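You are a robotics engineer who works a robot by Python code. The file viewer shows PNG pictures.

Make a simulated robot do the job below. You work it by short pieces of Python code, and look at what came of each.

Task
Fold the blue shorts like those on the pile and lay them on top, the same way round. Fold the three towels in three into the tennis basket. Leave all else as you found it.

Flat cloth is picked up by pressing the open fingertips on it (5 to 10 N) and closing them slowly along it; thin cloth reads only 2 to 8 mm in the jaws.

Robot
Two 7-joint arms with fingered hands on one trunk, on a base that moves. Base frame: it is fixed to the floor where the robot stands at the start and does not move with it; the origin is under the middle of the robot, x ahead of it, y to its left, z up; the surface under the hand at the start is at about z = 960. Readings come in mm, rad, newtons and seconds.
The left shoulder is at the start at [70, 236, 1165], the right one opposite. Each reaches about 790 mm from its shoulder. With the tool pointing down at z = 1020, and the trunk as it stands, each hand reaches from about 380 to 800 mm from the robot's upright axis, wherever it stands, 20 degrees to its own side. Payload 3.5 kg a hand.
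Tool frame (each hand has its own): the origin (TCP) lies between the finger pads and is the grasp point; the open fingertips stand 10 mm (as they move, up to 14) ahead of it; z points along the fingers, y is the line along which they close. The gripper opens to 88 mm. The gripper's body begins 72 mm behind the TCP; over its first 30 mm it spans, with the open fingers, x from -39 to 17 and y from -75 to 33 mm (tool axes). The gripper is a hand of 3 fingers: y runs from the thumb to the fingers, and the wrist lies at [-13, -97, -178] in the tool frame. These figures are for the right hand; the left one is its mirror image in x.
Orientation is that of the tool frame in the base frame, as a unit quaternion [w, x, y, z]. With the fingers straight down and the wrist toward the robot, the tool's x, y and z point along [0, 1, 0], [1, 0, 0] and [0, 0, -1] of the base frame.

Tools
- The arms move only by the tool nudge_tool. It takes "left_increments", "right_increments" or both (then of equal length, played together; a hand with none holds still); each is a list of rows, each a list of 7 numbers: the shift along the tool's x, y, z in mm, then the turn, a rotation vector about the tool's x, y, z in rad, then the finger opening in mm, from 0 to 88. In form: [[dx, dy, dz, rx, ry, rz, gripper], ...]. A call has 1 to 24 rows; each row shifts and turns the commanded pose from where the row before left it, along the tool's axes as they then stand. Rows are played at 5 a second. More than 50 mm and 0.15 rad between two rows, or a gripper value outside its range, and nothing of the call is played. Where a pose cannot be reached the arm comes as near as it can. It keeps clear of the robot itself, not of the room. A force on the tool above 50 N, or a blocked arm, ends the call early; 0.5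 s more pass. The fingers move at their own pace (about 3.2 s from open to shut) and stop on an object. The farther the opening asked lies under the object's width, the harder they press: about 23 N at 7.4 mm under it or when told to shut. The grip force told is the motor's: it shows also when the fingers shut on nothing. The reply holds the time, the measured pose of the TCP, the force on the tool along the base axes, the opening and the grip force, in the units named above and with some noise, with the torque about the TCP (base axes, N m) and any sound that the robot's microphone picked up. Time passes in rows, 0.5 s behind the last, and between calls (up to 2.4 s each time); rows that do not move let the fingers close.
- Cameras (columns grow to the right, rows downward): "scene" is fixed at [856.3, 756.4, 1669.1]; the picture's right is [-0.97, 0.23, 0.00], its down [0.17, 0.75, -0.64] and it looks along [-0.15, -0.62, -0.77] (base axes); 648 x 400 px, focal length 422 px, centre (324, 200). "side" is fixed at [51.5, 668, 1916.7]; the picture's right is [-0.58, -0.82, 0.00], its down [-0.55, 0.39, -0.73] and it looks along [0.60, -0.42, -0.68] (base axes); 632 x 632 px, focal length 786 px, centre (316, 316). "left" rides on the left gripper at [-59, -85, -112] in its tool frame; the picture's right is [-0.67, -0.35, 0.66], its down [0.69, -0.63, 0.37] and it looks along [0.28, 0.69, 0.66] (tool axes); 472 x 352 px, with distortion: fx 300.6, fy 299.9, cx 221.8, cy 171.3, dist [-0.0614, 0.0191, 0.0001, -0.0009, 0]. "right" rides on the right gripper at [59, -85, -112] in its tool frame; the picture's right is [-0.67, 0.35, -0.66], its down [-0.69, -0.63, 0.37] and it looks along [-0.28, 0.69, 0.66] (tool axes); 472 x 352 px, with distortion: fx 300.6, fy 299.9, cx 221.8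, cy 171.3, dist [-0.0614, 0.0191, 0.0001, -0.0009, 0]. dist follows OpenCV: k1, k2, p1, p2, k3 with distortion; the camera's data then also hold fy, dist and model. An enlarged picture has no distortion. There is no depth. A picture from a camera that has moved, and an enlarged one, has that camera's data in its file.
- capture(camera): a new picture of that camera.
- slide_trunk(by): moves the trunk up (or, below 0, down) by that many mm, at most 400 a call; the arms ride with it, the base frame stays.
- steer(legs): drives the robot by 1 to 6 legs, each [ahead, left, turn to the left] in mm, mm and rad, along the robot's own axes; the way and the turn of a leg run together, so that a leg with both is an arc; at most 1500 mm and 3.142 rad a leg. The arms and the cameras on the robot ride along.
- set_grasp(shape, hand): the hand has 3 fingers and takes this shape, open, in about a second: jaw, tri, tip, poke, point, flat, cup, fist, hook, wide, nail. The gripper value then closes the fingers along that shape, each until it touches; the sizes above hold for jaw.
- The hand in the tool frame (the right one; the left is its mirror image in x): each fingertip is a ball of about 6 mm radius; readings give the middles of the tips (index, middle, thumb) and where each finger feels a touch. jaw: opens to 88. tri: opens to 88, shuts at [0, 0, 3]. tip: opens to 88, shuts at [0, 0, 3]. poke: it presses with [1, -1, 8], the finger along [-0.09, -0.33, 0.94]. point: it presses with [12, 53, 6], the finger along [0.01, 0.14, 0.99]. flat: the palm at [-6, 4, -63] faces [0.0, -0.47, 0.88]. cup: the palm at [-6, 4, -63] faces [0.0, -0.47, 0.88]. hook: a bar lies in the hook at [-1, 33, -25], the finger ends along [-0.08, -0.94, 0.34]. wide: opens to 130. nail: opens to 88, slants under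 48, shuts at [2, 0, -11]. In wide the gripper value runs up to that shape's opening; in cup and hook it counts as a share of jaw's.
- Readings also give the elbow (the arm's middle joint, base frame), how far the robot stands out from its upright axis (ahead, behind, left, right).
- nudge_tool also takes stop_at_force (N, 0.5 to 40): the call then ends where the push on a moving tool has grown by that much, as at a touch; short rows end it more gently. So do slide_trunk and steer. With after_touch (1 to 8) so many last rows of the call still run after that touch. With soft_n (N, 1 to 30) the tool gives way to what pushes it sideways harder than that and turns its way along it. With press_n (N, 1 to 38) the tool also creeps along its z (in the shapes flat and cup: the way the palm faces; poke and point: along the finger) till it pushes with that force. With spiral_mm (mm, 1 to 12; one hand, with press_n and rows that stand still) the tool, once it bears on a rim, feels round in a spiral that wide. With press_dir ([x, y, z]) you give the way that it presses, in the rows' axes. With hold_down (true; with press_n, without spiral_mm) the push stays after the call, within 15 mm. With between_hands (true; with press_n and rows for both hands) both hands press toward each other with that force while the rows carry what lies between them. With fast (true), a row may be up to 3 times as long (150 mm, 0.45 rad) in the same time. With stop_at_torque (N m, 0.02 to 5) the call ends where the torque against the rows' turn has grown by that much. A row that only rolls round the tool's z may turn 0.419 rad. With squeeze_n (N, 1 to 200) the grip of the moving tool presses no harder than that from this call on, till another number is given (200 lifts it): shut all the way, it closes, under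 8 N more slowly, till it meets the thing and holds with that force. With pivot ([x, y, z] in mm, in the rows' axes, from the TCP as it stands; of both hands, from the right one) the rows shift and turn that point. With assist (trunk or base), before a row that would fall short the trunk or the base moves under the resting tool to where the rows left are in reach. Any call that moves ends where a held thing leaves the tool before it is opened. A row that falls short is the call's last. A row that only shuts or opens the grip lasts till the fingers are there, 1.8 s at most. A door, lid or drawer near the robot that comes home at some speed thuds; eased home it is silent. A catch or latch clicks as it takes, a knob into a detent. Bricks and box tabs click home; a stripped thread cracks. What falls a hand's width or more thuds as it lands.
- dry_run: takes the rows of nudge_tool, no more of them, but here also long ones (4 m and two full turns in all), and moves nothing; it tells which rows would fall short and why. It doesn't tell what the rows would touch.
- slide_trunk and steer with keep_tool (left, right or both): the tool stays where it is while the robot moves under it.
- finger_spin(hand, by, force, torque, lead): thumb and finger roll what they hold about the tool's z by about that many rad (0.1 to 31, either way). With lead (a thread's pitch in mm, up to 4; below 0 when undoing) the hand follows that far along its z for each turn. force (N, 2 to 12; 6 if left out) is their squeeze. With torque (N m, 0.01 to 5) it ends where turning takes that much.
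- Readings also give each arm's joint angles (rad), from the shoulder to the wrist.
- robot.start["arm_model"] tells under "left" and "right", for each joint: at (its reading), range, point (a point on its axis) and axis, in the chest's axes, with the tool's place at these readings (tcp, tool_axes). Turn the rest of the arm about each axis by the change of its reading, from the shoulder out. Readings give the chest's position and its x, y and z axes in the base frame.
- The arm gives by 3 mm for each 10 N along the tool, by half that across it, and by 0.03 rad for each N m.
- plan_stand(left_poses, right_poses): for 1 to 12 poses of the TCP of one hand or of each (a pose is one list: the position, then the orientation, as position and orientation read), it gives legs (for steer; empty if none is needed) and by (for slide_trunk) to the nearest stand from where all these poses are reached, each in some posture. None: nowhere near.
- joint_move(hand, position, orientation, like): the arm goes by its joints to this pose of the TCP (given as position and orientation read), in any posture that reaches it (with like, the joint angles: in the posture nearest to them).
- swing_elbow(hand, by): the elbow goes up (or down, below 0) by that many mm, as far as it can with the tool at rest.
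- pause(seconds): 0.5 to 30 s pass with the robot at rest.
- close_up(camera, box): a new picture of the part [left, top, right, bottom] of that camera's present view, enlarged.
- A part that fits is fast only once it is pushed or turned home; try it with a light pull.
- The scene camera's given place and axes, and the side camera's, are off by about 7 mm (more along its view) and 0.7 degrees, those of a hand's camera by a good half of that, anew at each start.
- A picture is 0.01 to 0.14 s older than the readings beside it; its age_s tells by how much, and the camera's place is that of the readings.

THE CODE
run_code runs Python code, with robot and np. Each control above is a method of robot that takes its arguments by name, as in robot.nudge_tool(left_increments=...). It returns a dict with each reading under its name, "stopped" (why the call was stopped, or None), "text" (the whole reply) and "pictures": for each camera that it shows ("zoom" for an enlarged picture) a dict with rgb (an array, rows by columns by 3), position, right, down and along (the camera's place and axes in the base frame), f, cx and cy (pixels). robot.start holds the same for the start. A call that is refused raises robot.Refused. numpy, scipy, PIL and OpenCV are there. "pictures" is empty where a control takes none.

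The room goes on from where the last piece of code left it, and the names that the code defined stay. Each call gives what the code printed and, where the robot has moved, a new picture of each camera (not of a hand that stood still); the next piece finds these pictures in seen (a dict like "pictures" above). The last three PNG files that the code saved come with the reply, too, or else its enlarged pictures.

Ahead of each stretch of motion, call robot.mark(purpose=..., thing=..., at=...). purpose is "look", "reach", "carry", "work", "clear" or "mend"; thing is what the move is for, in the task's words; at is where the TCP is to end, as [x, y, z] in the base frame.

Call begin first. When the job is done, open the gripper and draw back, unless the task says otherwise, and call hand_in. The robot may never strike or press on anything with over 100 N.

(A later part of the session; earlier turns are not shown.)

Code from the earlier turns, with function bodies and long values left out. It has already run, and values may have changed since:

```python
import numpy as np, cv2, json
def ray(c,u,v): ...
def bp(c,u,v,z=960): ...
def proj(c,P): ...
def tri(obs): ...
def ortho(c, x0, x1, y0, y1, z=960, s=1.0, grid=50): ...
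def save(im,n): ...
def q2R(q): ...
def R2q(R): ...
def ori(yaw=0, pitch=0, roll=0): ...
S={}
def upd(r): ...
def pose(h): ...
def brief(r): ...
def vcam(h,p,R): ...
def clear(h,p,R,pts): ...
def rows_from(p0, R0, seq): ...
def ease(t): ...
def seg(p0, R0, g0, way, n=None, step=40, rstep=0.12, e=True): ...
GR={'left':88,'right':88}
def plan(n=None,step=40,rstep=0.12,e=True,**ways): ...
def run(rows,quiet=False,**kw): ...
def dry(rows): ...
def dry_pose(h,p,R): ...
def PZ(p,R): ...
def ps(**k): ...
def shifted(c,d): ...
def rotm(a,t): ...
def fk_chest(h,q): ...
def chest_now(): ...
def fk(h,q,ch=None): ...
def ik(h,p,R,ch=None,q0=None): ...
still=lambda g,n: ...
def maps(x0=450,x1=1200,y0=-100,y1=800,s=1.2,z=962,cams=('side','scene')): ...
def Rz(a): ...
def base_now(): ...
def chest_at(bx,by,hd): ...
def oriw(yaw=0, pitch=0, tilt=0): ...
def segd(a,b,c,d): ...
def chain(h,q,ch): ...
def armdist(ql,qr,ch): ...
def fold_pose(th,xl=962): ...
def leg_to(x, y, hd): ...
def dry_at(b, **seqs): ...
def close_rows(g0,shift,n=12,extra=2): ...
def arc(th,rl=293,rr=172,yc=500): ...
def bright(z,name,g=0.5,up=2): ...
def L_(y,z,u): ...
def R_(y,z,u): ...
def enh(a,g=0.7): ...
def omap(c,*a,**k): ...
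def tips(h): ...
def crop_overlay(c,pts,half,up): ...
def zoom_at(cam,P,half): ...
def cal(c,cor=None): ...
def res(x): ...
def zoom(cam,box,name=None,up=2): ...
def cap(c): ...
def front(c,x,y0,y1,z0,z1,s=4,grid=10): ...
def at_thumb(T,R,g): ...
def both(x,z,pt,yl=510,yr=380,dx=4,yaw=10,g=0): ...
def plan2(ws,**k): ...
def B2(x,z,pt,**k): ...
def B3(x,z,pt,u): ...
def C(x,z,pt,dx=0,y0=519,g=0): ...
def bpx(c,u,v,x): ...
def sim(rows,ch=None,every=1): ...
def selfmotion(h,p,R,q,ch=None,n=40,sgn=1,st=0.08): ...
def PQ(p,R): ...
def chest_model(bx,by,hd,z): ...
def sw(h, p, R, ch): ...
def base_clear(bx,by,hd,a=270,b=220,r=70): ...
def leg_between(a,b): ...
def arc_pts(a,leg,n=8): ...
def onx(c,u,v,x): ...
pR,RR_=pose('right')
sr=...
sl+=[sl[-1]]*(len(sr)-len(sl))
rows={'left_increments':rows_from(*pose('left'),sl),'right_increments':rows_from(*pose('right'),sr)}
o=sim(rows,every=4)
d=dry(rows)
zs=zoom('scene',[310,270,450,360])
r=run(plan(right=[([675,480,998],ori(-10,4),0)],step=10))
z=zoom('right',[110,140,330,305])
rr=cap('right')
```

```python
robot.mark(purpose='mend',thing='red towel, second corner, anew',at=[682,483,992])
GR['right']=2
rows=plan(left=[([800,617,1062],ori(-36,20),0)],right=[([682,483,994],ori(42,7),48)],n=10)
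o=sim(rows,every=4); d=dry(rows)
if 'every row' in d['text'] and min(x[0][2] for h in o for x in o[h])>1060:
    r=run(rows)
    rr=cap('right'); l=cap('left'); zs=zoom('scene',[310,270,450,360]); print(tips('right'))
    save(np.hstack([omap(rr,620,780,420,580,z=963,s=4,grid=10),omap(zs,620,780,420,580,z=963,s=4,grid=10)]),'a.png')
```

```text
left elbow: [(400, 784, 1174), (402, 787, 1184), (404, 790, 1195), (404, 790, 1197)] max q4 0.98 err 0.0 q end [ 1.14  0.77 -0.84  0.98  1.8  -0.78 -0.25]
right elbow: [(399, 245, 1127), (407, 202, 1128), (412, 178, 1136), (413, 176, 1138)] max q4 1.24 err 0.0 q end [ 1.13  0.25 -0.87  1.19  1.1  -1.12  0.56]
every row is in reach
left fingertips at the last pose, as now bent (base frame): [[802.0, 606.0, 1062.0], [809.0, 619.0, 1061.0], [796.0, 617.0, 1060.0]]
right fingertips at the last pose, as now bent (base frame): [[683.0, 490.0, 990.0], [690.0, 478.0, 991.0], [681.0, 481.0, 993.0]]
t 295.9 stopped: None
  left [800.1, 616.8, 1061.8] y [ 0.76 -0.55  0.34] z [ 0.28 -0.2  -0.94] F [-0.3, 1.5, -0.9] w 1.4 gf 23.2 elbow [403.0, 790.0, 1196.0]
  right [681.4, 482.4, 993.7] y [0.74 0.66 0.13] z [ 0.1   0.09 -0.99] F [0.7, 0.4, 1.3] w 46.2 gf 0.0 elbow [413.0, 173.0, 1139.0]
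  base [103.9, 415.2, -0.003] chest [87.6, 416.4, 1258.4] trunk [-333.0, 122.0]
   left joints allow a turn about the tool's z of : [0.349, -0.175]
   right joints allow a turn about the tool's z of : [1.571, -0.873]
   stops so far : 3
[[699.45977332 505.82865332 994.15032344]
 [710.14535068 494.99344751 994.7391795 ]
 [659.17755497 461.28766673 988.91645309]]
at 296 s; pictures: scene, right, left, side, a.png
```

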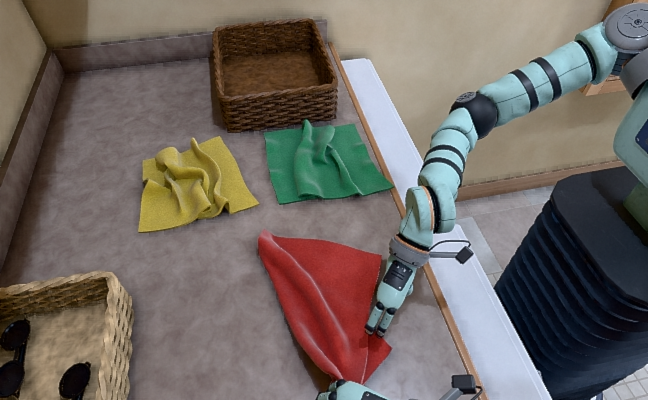

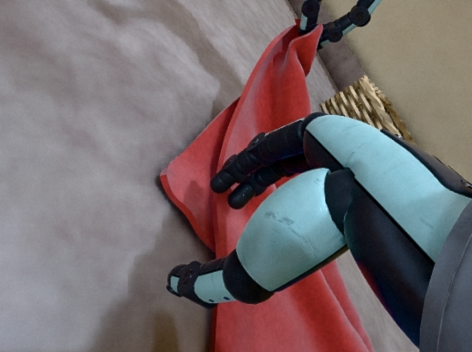

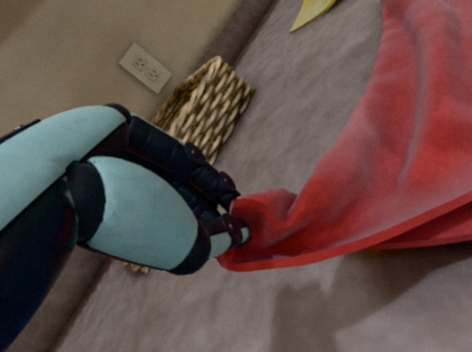

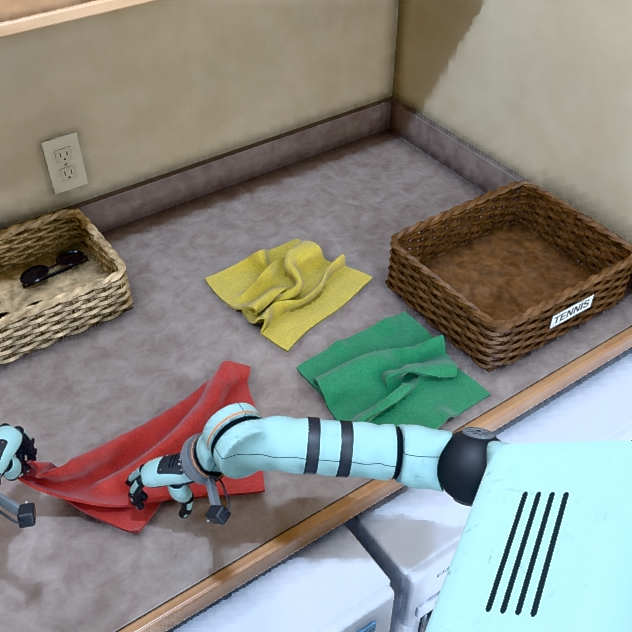

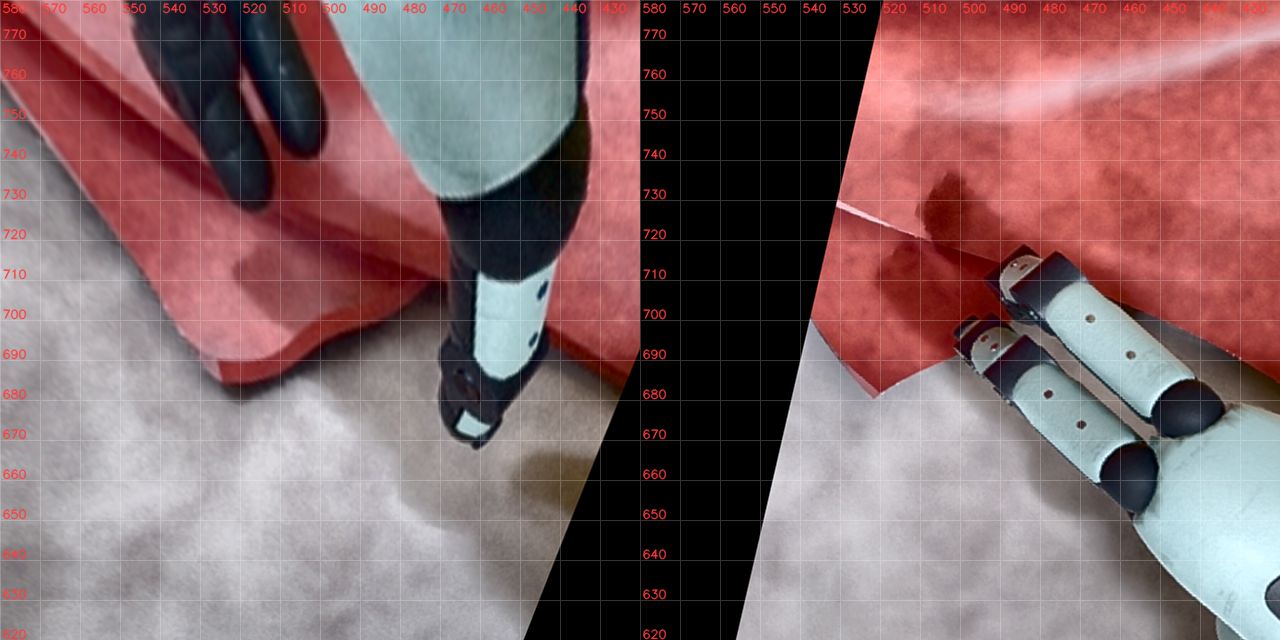

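```python
robot.mark(purpose='mend',thing='red towel, second corner pinned and uncovered',at=[719,519,981])
T=np.array([694,521,970.]); Rp=ori(-5,24)
rows=plan(right=[at_thumb(T+[-6,-8,20],ori(6,19),44),at_thumb(T+[0,0,2],Rp,44)],step=18)
o=sim(rows,every=4); d=dry(rows)
if 'every row' in d['text'] and min(x[0][2] for h in o for x in o[h])>1060:
    r=run(rows,quiet=True)
    r=robot.nudge_tool(right_increments=still(44,4),press_n=5,press_dir=list(map(float,Rp.T@[0,0,-1])),hold_down=True); upd(r); brief(r); print(tips('right'))
    rows=plan(left=[([858,620,1022],ori(-22,28),0)],step=14)
    r=run(rows)
    rr=cap('right'); zs=zoom('scene',[300,300,440,390]); print(tips('right'))
    save(np.hstack([omap(rr,660,820,440,600,z=963,s=4,grid=10),omap(zs,660,820,440,600,z=963,s=4,grid=10)]),'a.png'); bright(rr,'b.png',0.7)
```

```text
right elbow: [(413, 178, 1138), (405, 221, 1128), (389, 277, 1127), (385, 287, 1128)] max q4 1.20 err 0.0 q end [ 1.16 -0.13 -0.9   0.84  0.2  -1.38  1.71]
every row is in reach
right fingertips at the last pose, as now bent (base frame): [[747.0, 521.0, 994.0], [747.0, 506.0, 994.0], [692.0, 520.0, 971.0]]
t 299.6 stopped: None
  left [799.6, 616.8, 1062.0] y [ 0.76 -0.55  0.34] z [ 0.28 -0.2  -0.94] F [0.7, 1.1, -1.6] w 1.4 gf 22.3 elbow [403.0, 790.0, 1196.0]
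  right [718.2, 519.1, 983.7] y [ 0.91 -0.07  0.4 ] z [ 0.4  -0.04 -0.92] F [0.1, -0.3, 5.2] w 44.4 gf 0.1 elbow [393.0, 283.0, 1141.0]
  base [103.9, 415.2, -0.003] chest [86.8, 417.0, 1258.1] trunk [-333.0, 122.0]
   left_mean force : [0.76, 1.2, -1.56]
   right_mean force : [0.14, -0.46, 4.14]
   right_still pressing with : 5
   right joints allow a turn about the tool's z of : [0.175, -1.047]
   stops so far : 3
[[746.35180533 522.29524707 992.21623466]
 [743.38859749 507.1819505  991.79472995]
 [693.44986947 521.00919179 970.33265077]]
t 301.4 stopped: None
  left [859.0, 620.8, 1021.5] y [ 0.82 -0.33  0.47] z [ 0.43 -0.18 -0.88] F [-1.0, -0.3, -1.4] w 1.4 gf 22.8 elbow [421.0, 731.0, 1176.0]
  right [718.9, 518.9, 983.9] y [ 0.91 -0.07  0.4 ] z [ 0.4  -0.04 -0.92] F [2.2, 0.4, 4.0] w 44.4 gf 0.1 elbow [393.0, 283.0, 1141.0]
  base [103.9, 415.2, -0.003] chest [87.3, 416.7, 1258.1] trunk [-333.0, 122.0]
   right_still pressing with : 5
   left joints allow a turn about the tool's z of : [0.0, 0.0]
   stops so far : 3
[[747.03854815 522.09251996 992.46095347]
 [744.08058918 506.97889334 992.01511827]
 [694.1685316  520.81939592 970.49961231]]
at 301 s; pictures: scene, right, left, side, a.png, b.png
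```

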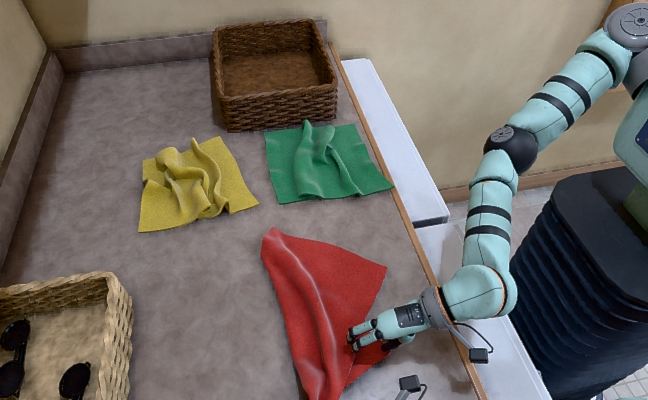

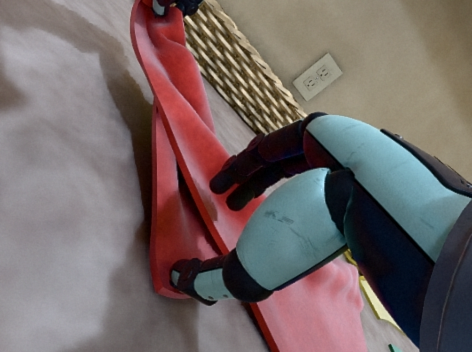

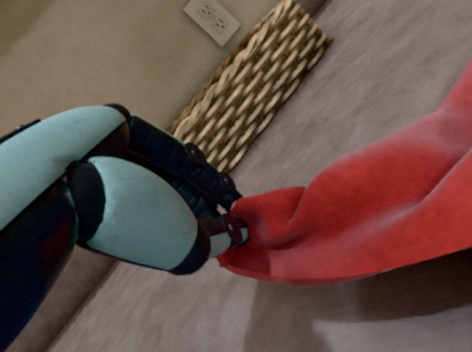

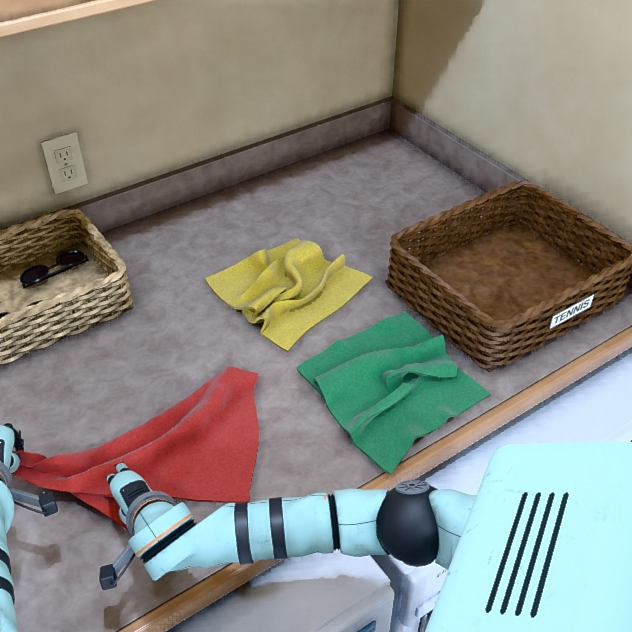

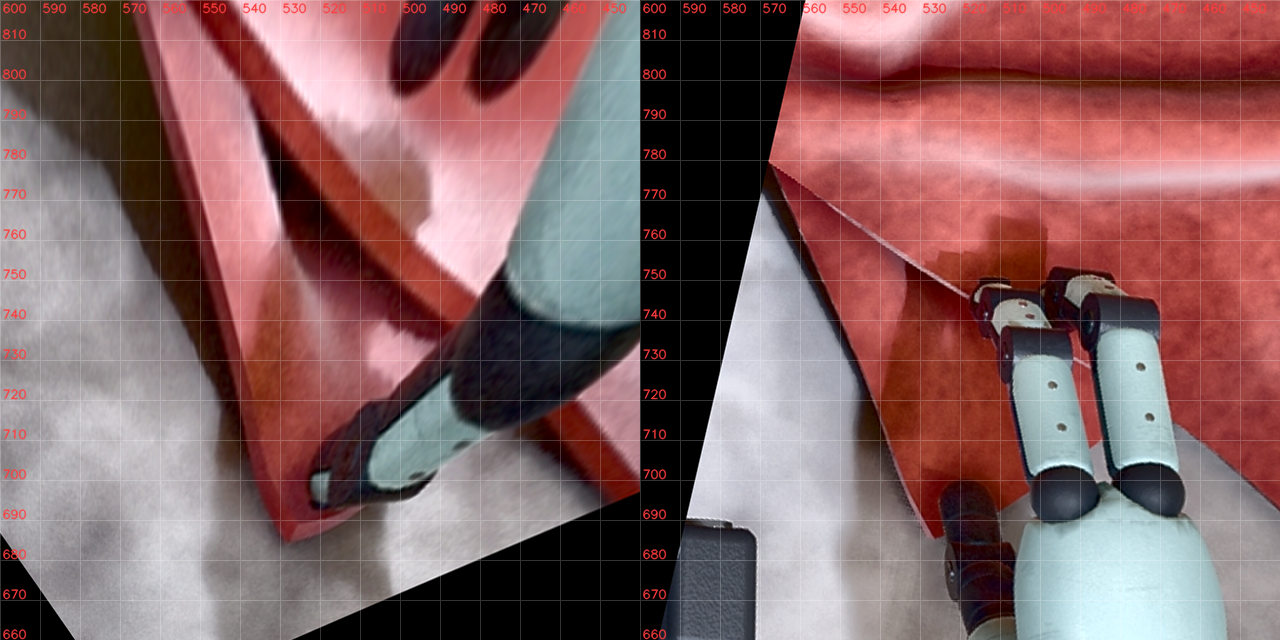

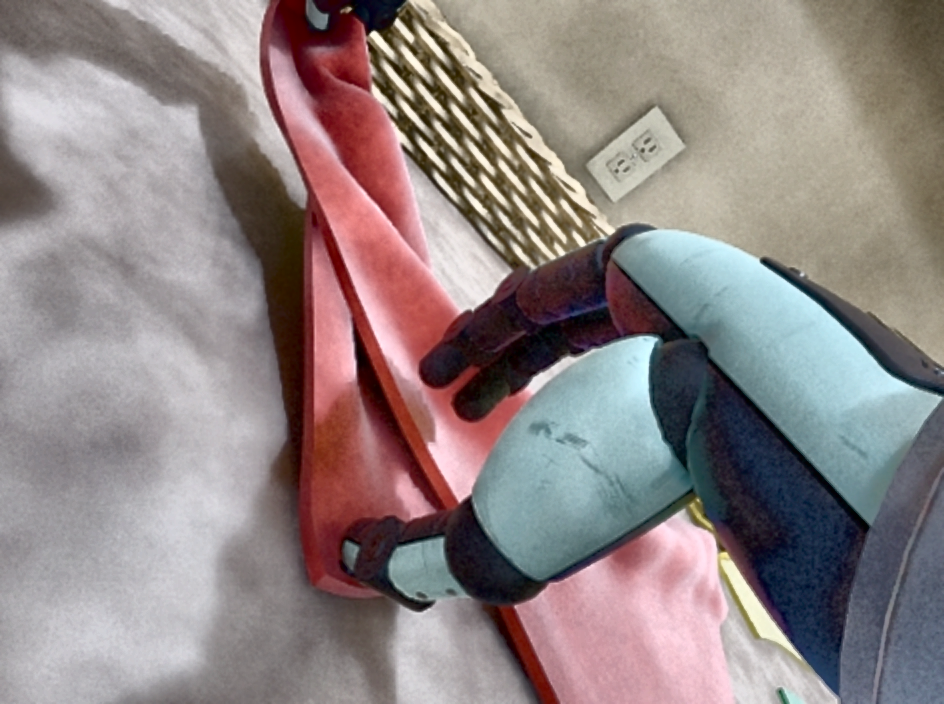

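```python
robot.mark(purpose='reach',thing='red towel, second corner',at=[733,537,972])
T=np.array([694,521,971.])
p0,R0=pose('right'); seq=[]
for s in np.linspace(0,1,7)[1:]:
    seq.append(at_thumb(T,ori(-5+28*min(1,s*1.3),24-23*s),44-6*min(1,s*1.5)))
sl=seg(*pose('left'),0,[([852,618,1018],ori(-22,28),0)],n=6)
rows={'right_increments':rows_from(p0,R0,seq),'left_increments':rows_from(*pose('left'),sl)}
d=dry(rows)
if 'every row' in d['text']:
    r=run(rows,quiet=True)
    r=robot.nudge_tool(right_increments=still(38,4),press_n=7); upd(r); brief(r); print(tips('right'))
    rr=cap('right'); bright(rr,'b.png',0.7)
    r=robot.nudge_tool(right_increments=close_rows(38,15,n=9),press_n=7); upd(r); GR['right']=0; brief(r); print(tips('right'))
    z=zoom('right',[110,140,330,305]); bright(z,'a.png',0.7)
```

```text
every row is in reach
left fingertips at the last pose, as now bent (base frame): [[856.0, 607.0, 1020.0], [859.0, 622.0, 1018.0], [848.0, 617.0, 1016.0]]
right fingertips at the last pose, as now bent (base frame): [[742.0, 546.0, 970.0], [747.0, 532.0, 970.0], [691.0, 520.0, 970.0]]
t 305.2 stopped: None
  left [850.5, 617.8, 1018.4] y [ 0.82 -0.33  0.47] z [ 0.44 -0.17 -0.88] F [-0.3, 1.2, 0.5] w 1.4 gf 23.3 elbow [416.0, 744.0, 1173.0]
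  right [717.8, 531.5, 973.5] y [0.92 0.39 0.02] z [ 0.02  0.01 -1.  ] F [0.6, -0.2, 7.3] w 36.8 gf 0.0 elbow [407.0, 299.0, 1192.0]
  base [103.9, 415.2, -0.003] chest [86.6, 416.8, 1258.3] trunk [-333.0, 122.0]
   left_mean force : [-0.02, 1.07, 0.35]
   right_mean force : [0.68, -0.97, 6.97]
   right joints allow a turn about the tool's z of : [0.175, -0.175]
   stops so far : 3
[[738.9383916  545.61250511 971.03918715]
 [744.89681941 531.95445697 971.54402284]
 [693.64909308 521.76077794 970.33594425]]
t 306.7 stopped: None
  left [850.6, 617.4, 1019.0] y [ 0.82 -0.33  0.47] z [ 0.44 -0.17 -0.88] F [-0.2, 1.3, 0.4] w 1.4 gf 23.1 elbow [416.0, 744.0, 1173.0]
  right [723.8, 534.1, 971.7] y [0.92 0.39 0.02] z [ 0.02  0.01 -1.  ] F [0.7, -0.9, 7.2] w 16.3 gf 2.5 elbow [397.0, 326.0, 1206.0]
  base [103.9, 415.2, -0.003] chest [87.0, 416.9, 1258.3] trunk [-333.0, 122.0]
   right hand out of reach, approached as far as the arm can : row 5 (row 5: the arm is stretched; short by 2.0 mm and 0.0 rad)
   right joints allow a turn about the tool's z of : [0.0, 0.0]
   stops so far : 3
[[732.68497422 541.49741776 969.76727043]
 [740.36094823 531.69962443 969.654715  ]
 [718.17120263 532.50621982 971.95788536]]
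at 307 s; pictures: scene, right, left, side, b.png, a.png
```

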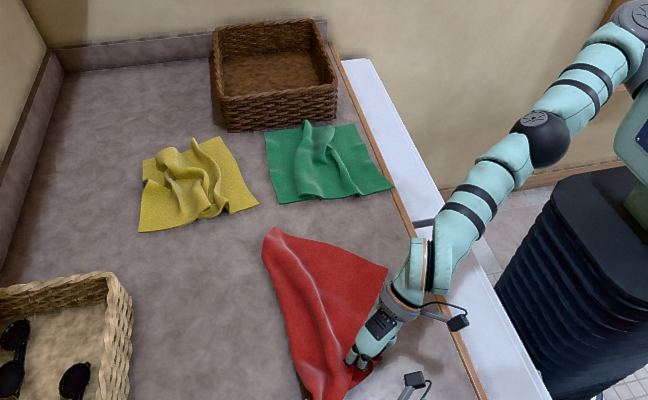

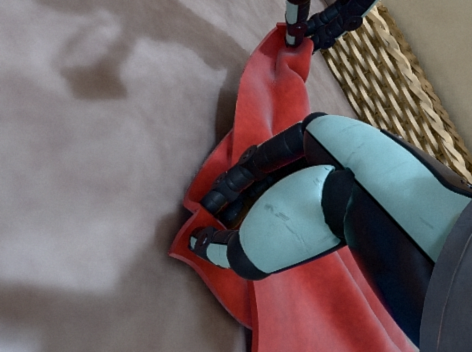

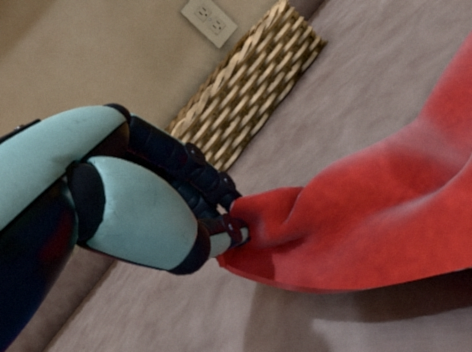

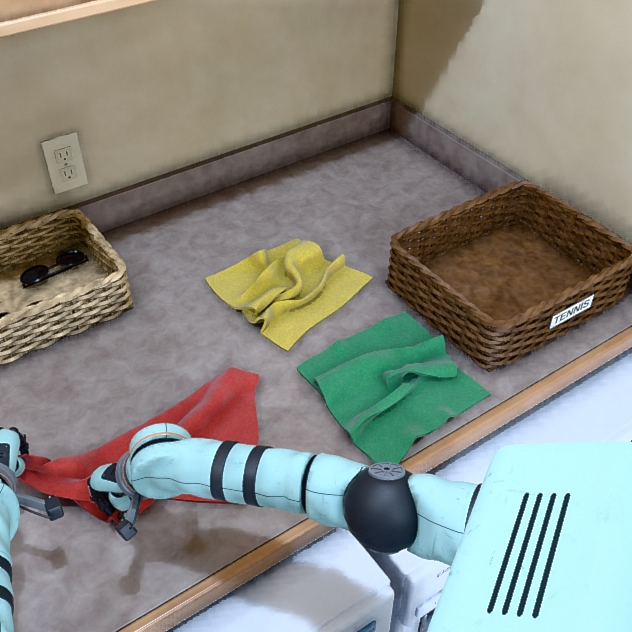

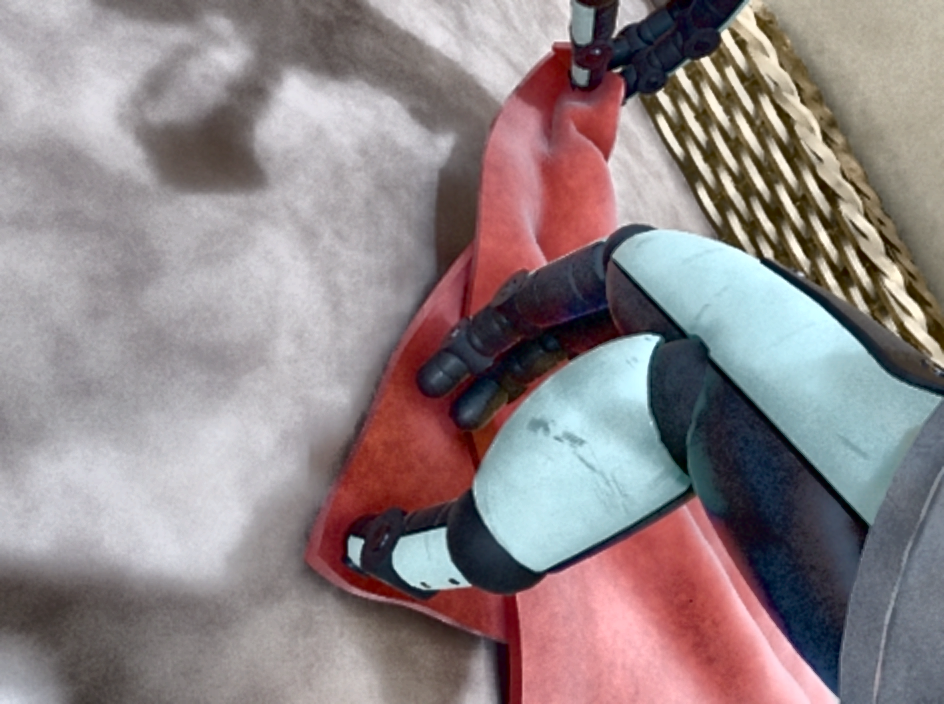

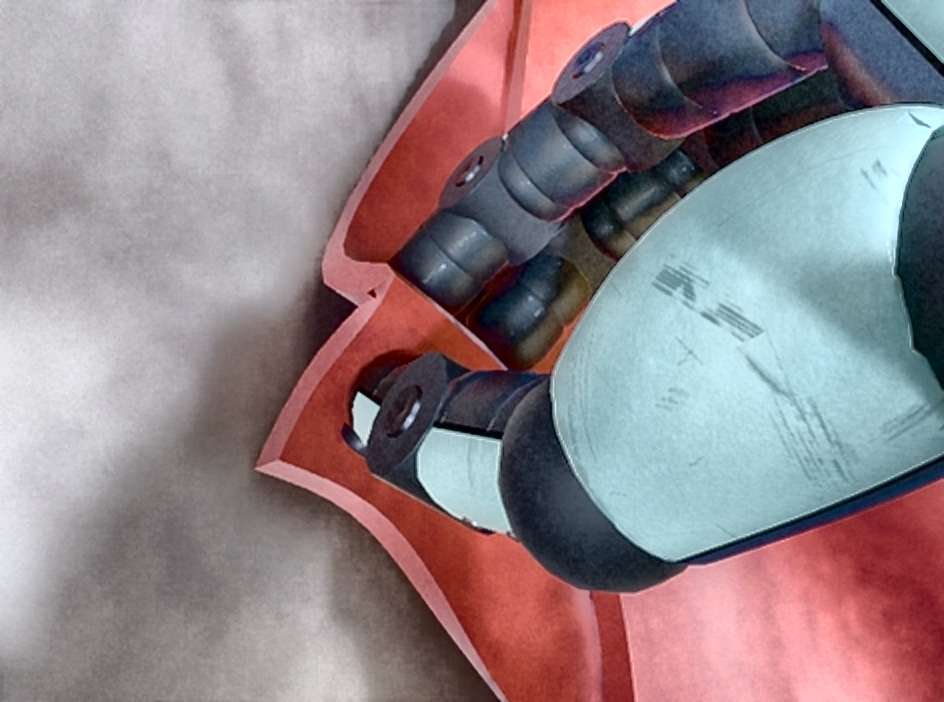

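```python
r=robot.nudge_tool(right_increments=[[0,-1.5,0,0,0,0,g] for g in (13,9,5)]+still(0,2),press_n=8); upd(r); GR['right']=0; brief(r); print(tips('right'))
z=zoom('right',[110,140,330,305]); bright(z,'a.png',0.7)
```

```text
t 308.8 stopped: None
  left [850.3, 617.1, 1018.6] y [ 0.82 -0.33  0.47] z [ 0.43 -0.17 -0.88] F [-2.3, -0.6, -1.2] w 1.4 gf 23.0 elbow [416.0, 745.0, 1173.0]
  right [720.6, 531.5, 971.9] y [0.92 0.38 0.03] z [ 0.02  0.01 -1.  ] F [3.4, 0.0, 7.6] w 7.1 gf 22.9 elbow [406.0, 304.0, 1199.0]
  base [103.9, 415.2, -0.003] chest [86.9, 416.4, 1258.8] trunk [-333.0, 122.0]
   left_mean force : [-2.27, -0.68, -1.17]
   right_mean force : [3.4, 0.45, 7.51]
   right joints allow a turn about the tool's z of : [0.175, -0.175]
   stops so far : 3
[[723.54190734 545.93894928 969.62142042]
 [730.84745901 525.90735742 971.48535234]
 [715.85216014 534.29011044 972.31629367]]
at 309 s; pictures: scene, right, side, a.png
```

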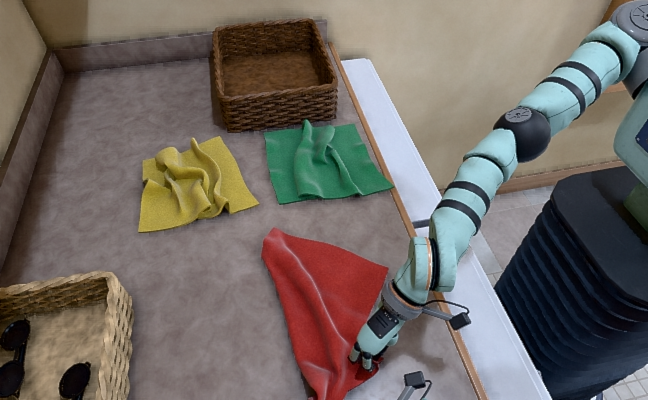

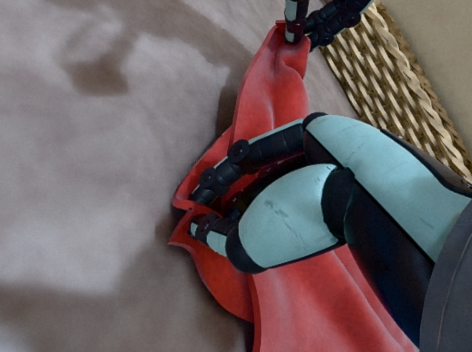

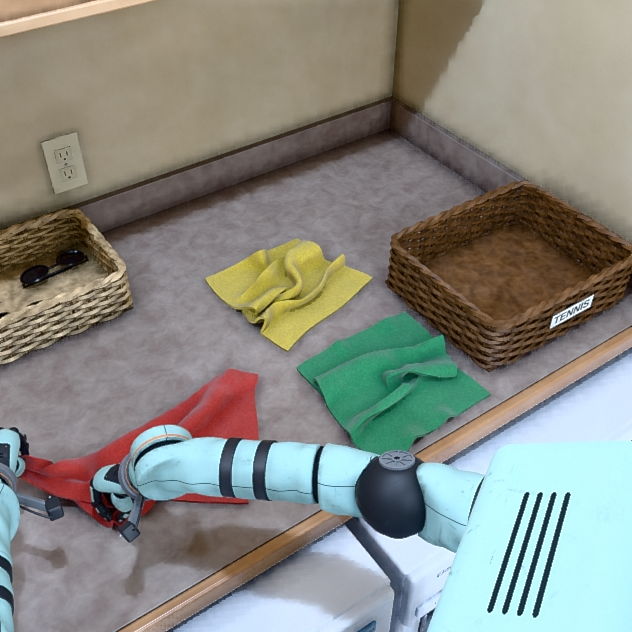

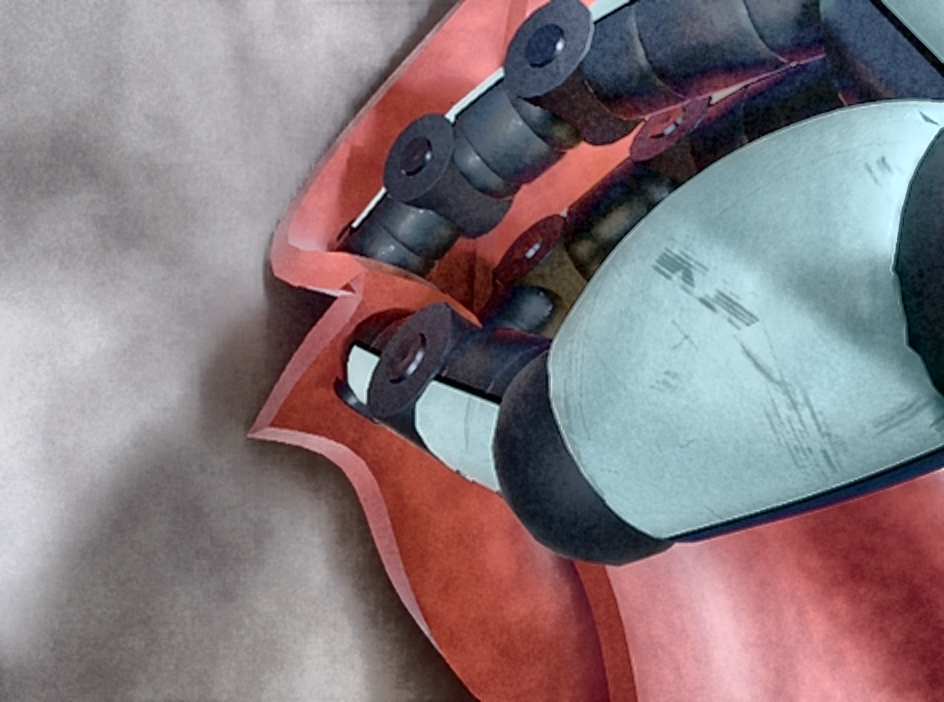

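```python
robot.mark(purpose='carry',thing='red towel, hung by its short edge',at=[560,500,1400])
def pair(m,ang,dist,dz,yl,yr,pl,pr,gl=0,gr=0):
    a=np.radians(ang); h=np.sqrt(dist**2-dz**2)/2; v=np.array([np.cos(a)*h,np.sin(a)*h,dz/2])
    return (np.array(m)+v,ori(yl,pl),gl),(np.array(m)-v,ori(yr,pr),gr)
ws=[pair([778,568,1025],36,158,35,-22,22,26,4),pair([735,520,1130],58,158,10,-20,24,20,8),pair([660,455,1280],82,158,0,-16,24,14,10),pair([560,420,1400],90,158,0,-14,24,8,8)]
rows=plan2(ws,step=28)
o=sim(rows,every=5); d=dry(rows); print(len(rows['left_increments']))
if 'every row' in d['text'] and min(x[0][2] for h in o for x in o[h])>1060:
    r=run({k:v[:4] for k,v in rows.items()})
    if r['stopped'] is None and S['right_grip_width']>1:
        r=run({k:v[4:] for k,v in rows.items()})
    zs=zoom('scene',[270,60,648,400]); zd=zoom('side',[0,250,382,632]); bright(zs,'a.png',0.7); bright(zd,'b.png',0.7)
```

```text
left elbow: [(414, 753, 1179), (402, 801, 1215), (398, 817, 1276), (393, 806, 1352), (375, 790, 1418), (367, 784, 1435)] max q4 1.75 err 0.0 q end [ 1.99  1.02 -1.01  1.73  2.12 -1.92  1.58]
right elbow: [(414, 284, 1197), (437, 196, 1213), (437, 119, 1260), (421, 75, 1326), (393, 54, 1388), (384, 50, 1404)] max q4 1.69 err 0.0 q end [ 1.85  0.94 -0.81  1.69  2.1  -1.94  1.41]
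every row is in reach
left fingertips at the last pose, as now bent (base frame): [[565.0, 490.0, 1396.0], [566.0, 505.0, 1396.0], [554.0, 499.0, 1396.0]]
right fingertips at the last pose, as now bent (base frame): [[563.0, 355.0, 1398.0], [571.0, 335.0, 1399.0], [556.0, 343.0, 1399.0]]
23
t 310.9 stopped: None
  left [822.2, 605.0, 1073.4] y [ 0.85 -0.33  0.41] z [ 0.39 -0.15 -0.91] F [1.5, 1.0, -1.5] w 1.4 gf 23.3 elbow [407.0, 787.0, 1205.0]
  right [709.5, 511.3, 1029.6] y [0.92 0.38 0.07] z [ 0.07  0.03 -1.  ] F [-0.6, 0.0, -0.1] w 2.1 gf 23.2 elbow [433.0, 229.0, 1210.0]
  base [103.9, 415.2, -0.003] chest [87.8, 416.6, 1258.3] trunk [-333.0, 122.0]
   left joints allow a turn about the tool's z of : [0.0, 0.0]
   right joints allow a turn about the tool's z of : [0.698, -0.873]
   stops so far : 3
t 315.2 stopped: None
  left [556.7, 496.3, 1399.4] y [ 0.96 -0.24  0.14] z [ 0.14 -0.03 -0.99] F [0.4, -0.2, -0.8] w 1.4 gf 23.9 elbow [365.0, 785.0, 1437.0]
  right [559.8, 339.2, 1399.6] y [0.9  0.41 0.14] z [ 0.12  0.06 -0.99] F [0.4, 1.6, -0.4] w 1.6 gf 23.0 elbow [376.0, 45.0, 1414.0]
  base [103.9, 415.2, -0.003] chest [85.6, 415.1, 1258.4] trunk [-333.0, 122.0]
   left joints allow a turn about the tool's z of : [1.571, -1.396]
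   right joints allow a turn about the tool's z of : [1.571, -1.396]
   stops so far : 3
at 316 s; pictures: scene, right, left, side, a.png, b.png
```

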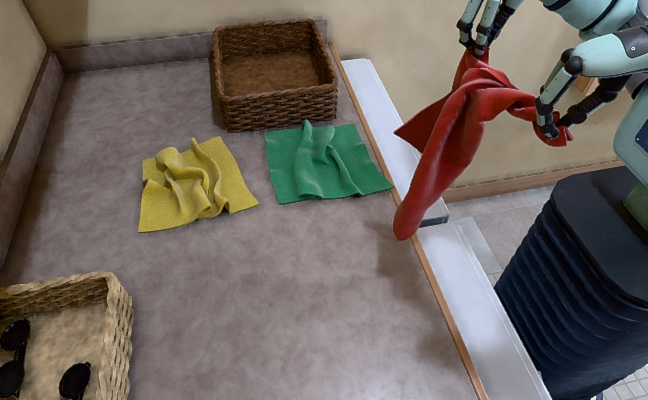

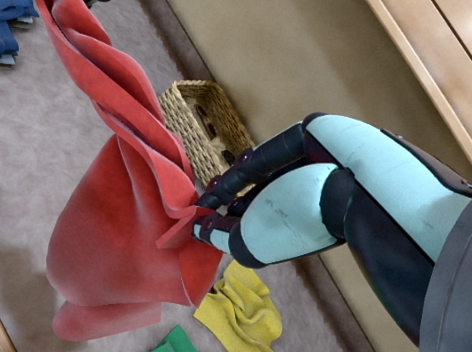

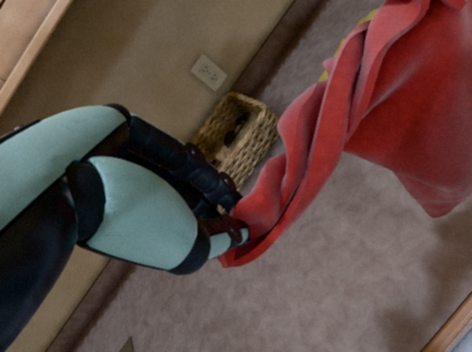

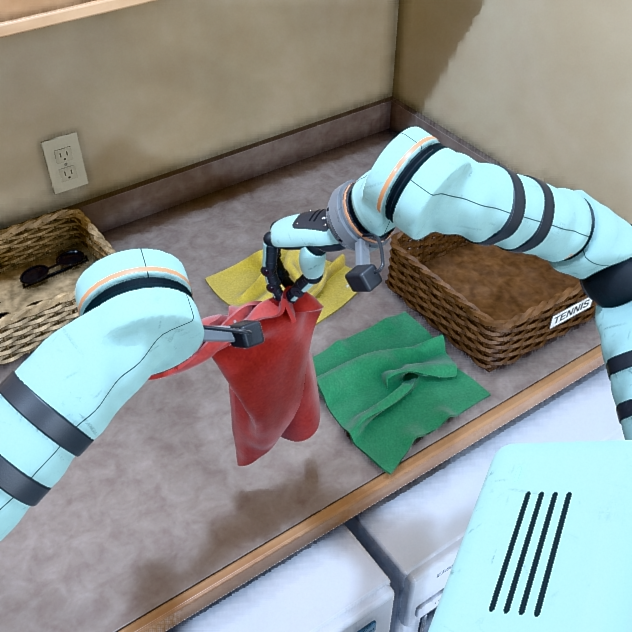

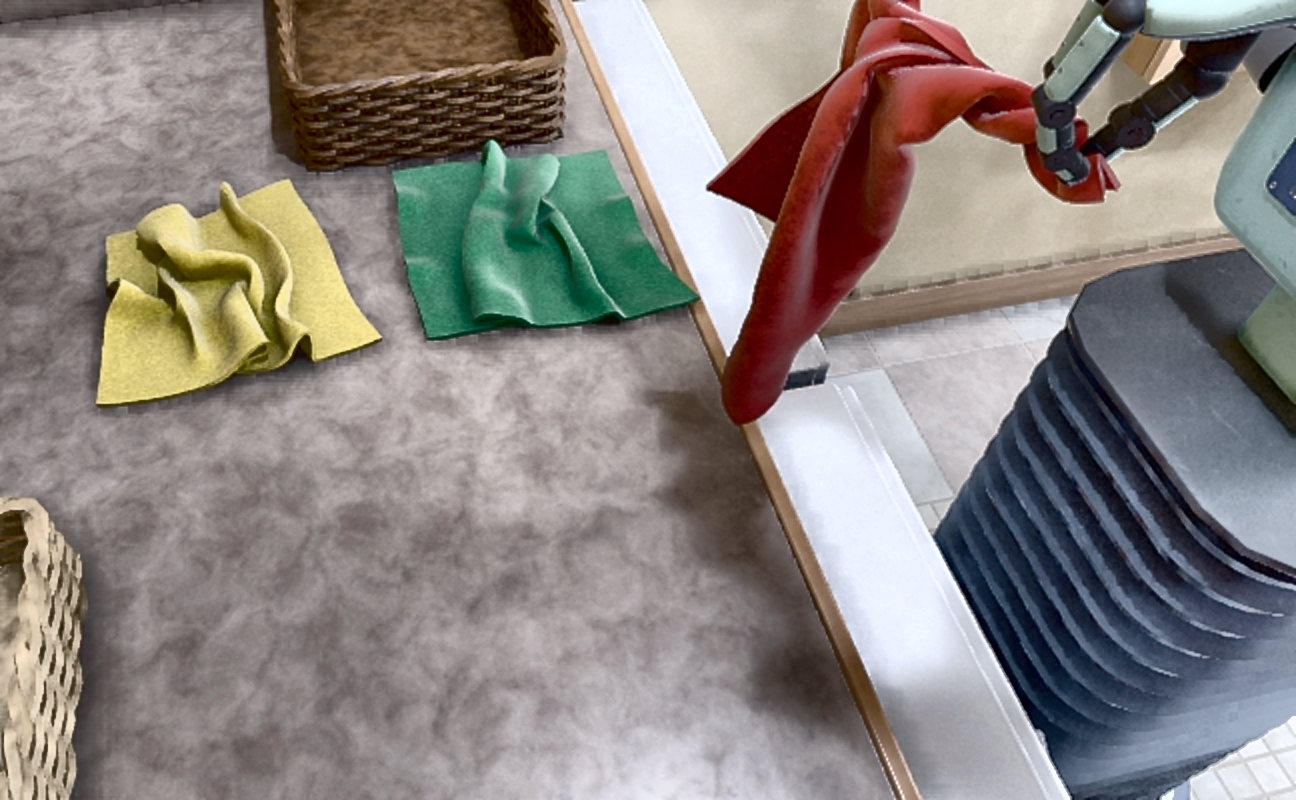

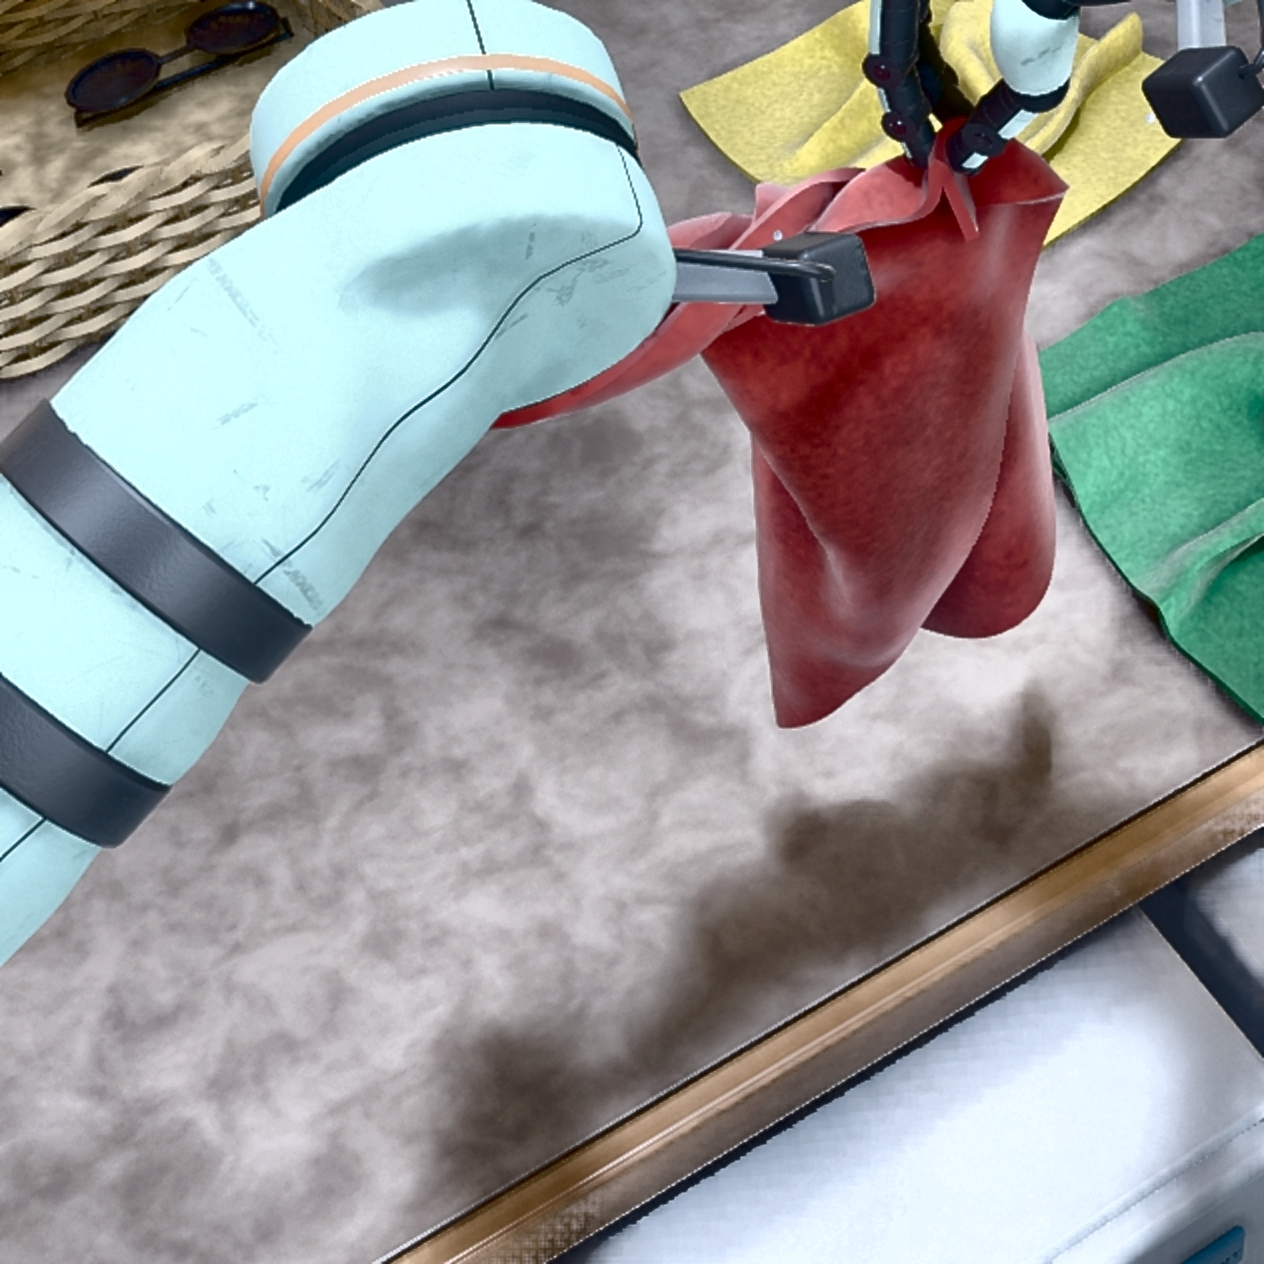

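```python
robot.mark(purpose='mend',thing='red towel: undo the twist',at=[570,230,1260])
sl=seg(*pose('left'),0,[([560,450,1470],ori(-10,6,0),0)],n=8)
sr=seg(*pose('right'),0,[([560,318,1385],ori(24,8),0)],n=6)
p,R,_=sr[-1]; sr+=[(p,R,g) for g in (8,16,24)]
sr+=seg(p,R,24,[([560,270,1385],ori(16,8),40),([570,215,1260],ori(0,6),44)],n=8)
sl+=[sl[-1]]*(len(sr)-len(sl))
rows={'left_increments':rows_from(*pose('left'),sl),'right_increments':rows_from(*pose('right'),sr)}
print([round(np.linalg.norm(a[0]-b[0])) for a,b in zip(sl,sr)])
o=sim(rows,every=5); d=dry(rows)
if 'every row' in d['text']:
    r=run(rows)
    zs=zoom('scene',[270,60,648,400]); zd=zoom('side',[0,250,382,632]); bright(zs,'a.png',0.7); bright(zd,'b.png',0.7)
```

```text
[156, 155, 155, 156, 157, 158, 157, 157, 157, 172, 192, 209, 229, 253, 277, 299, 315]
left elbow: [(364, 778, 1441), (362, 726, 1476), (360, 709, 1485), (360, 709, 1485), (360, 709, 1485)] max q4 1.72 err 0.0 q end [ 2.22  0.81 -1.1   1.36  2.25 -2.06  1.62]
right elbow: [(373, 41, 1413), (368, 24, 1402), (349, 0, 1403), (322, -44, 1365), (324, -46, 1356)] max q4 2.08 err 0.0 q end [ 1.58  1.3  -0.99  2.08  1.84 -1.79  1.71]
every row is in reach
left fingertips at the last pose, as now bent (base frame): [[568.0, 444.0, 1466.0], [568.0, 459.0, 1466.0], [558.0, 452.0, 1467.0]]
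right fingertips at the last pose, as now bent (base frame): [[579.0, 223.0, 1256.0], [576.0, 206.0, 1258.0], [568.0, 218.0, 1258.0]]
t 321.6 stopped: None
  left [561.8, 452.3, 1468.6] y [ 0.98 -0.17  0.11] z [ 0.11 -0.01 -0.99] F [1.1, -0.2, -1.5] w 1.4 gf 23.2 elbow [361.0, 713.0, 1485.0]
  right [570.5, 215.8, 1259.8] y [ 1.  -0.   0.1] z [ 0.1 -0.  -1. ] F [-0.8, -0.7, 0.1] w 43.0 gf 0.1 elbow [328.0, -44.0, 1358.0]
  base [103.9, 415.2, -0.003] chest [86.7, 414.6, 1257.3] trunk [-333.0, 122.0]
   left joints allow a turn about the tool's z of : [1.571, -1.047]
   right joints allow a turn about the tool's z of : [1.571, -1.92]
   stops so far : 3
at 322 s; pictures: scene, right, left, side, a.png, b.png
```

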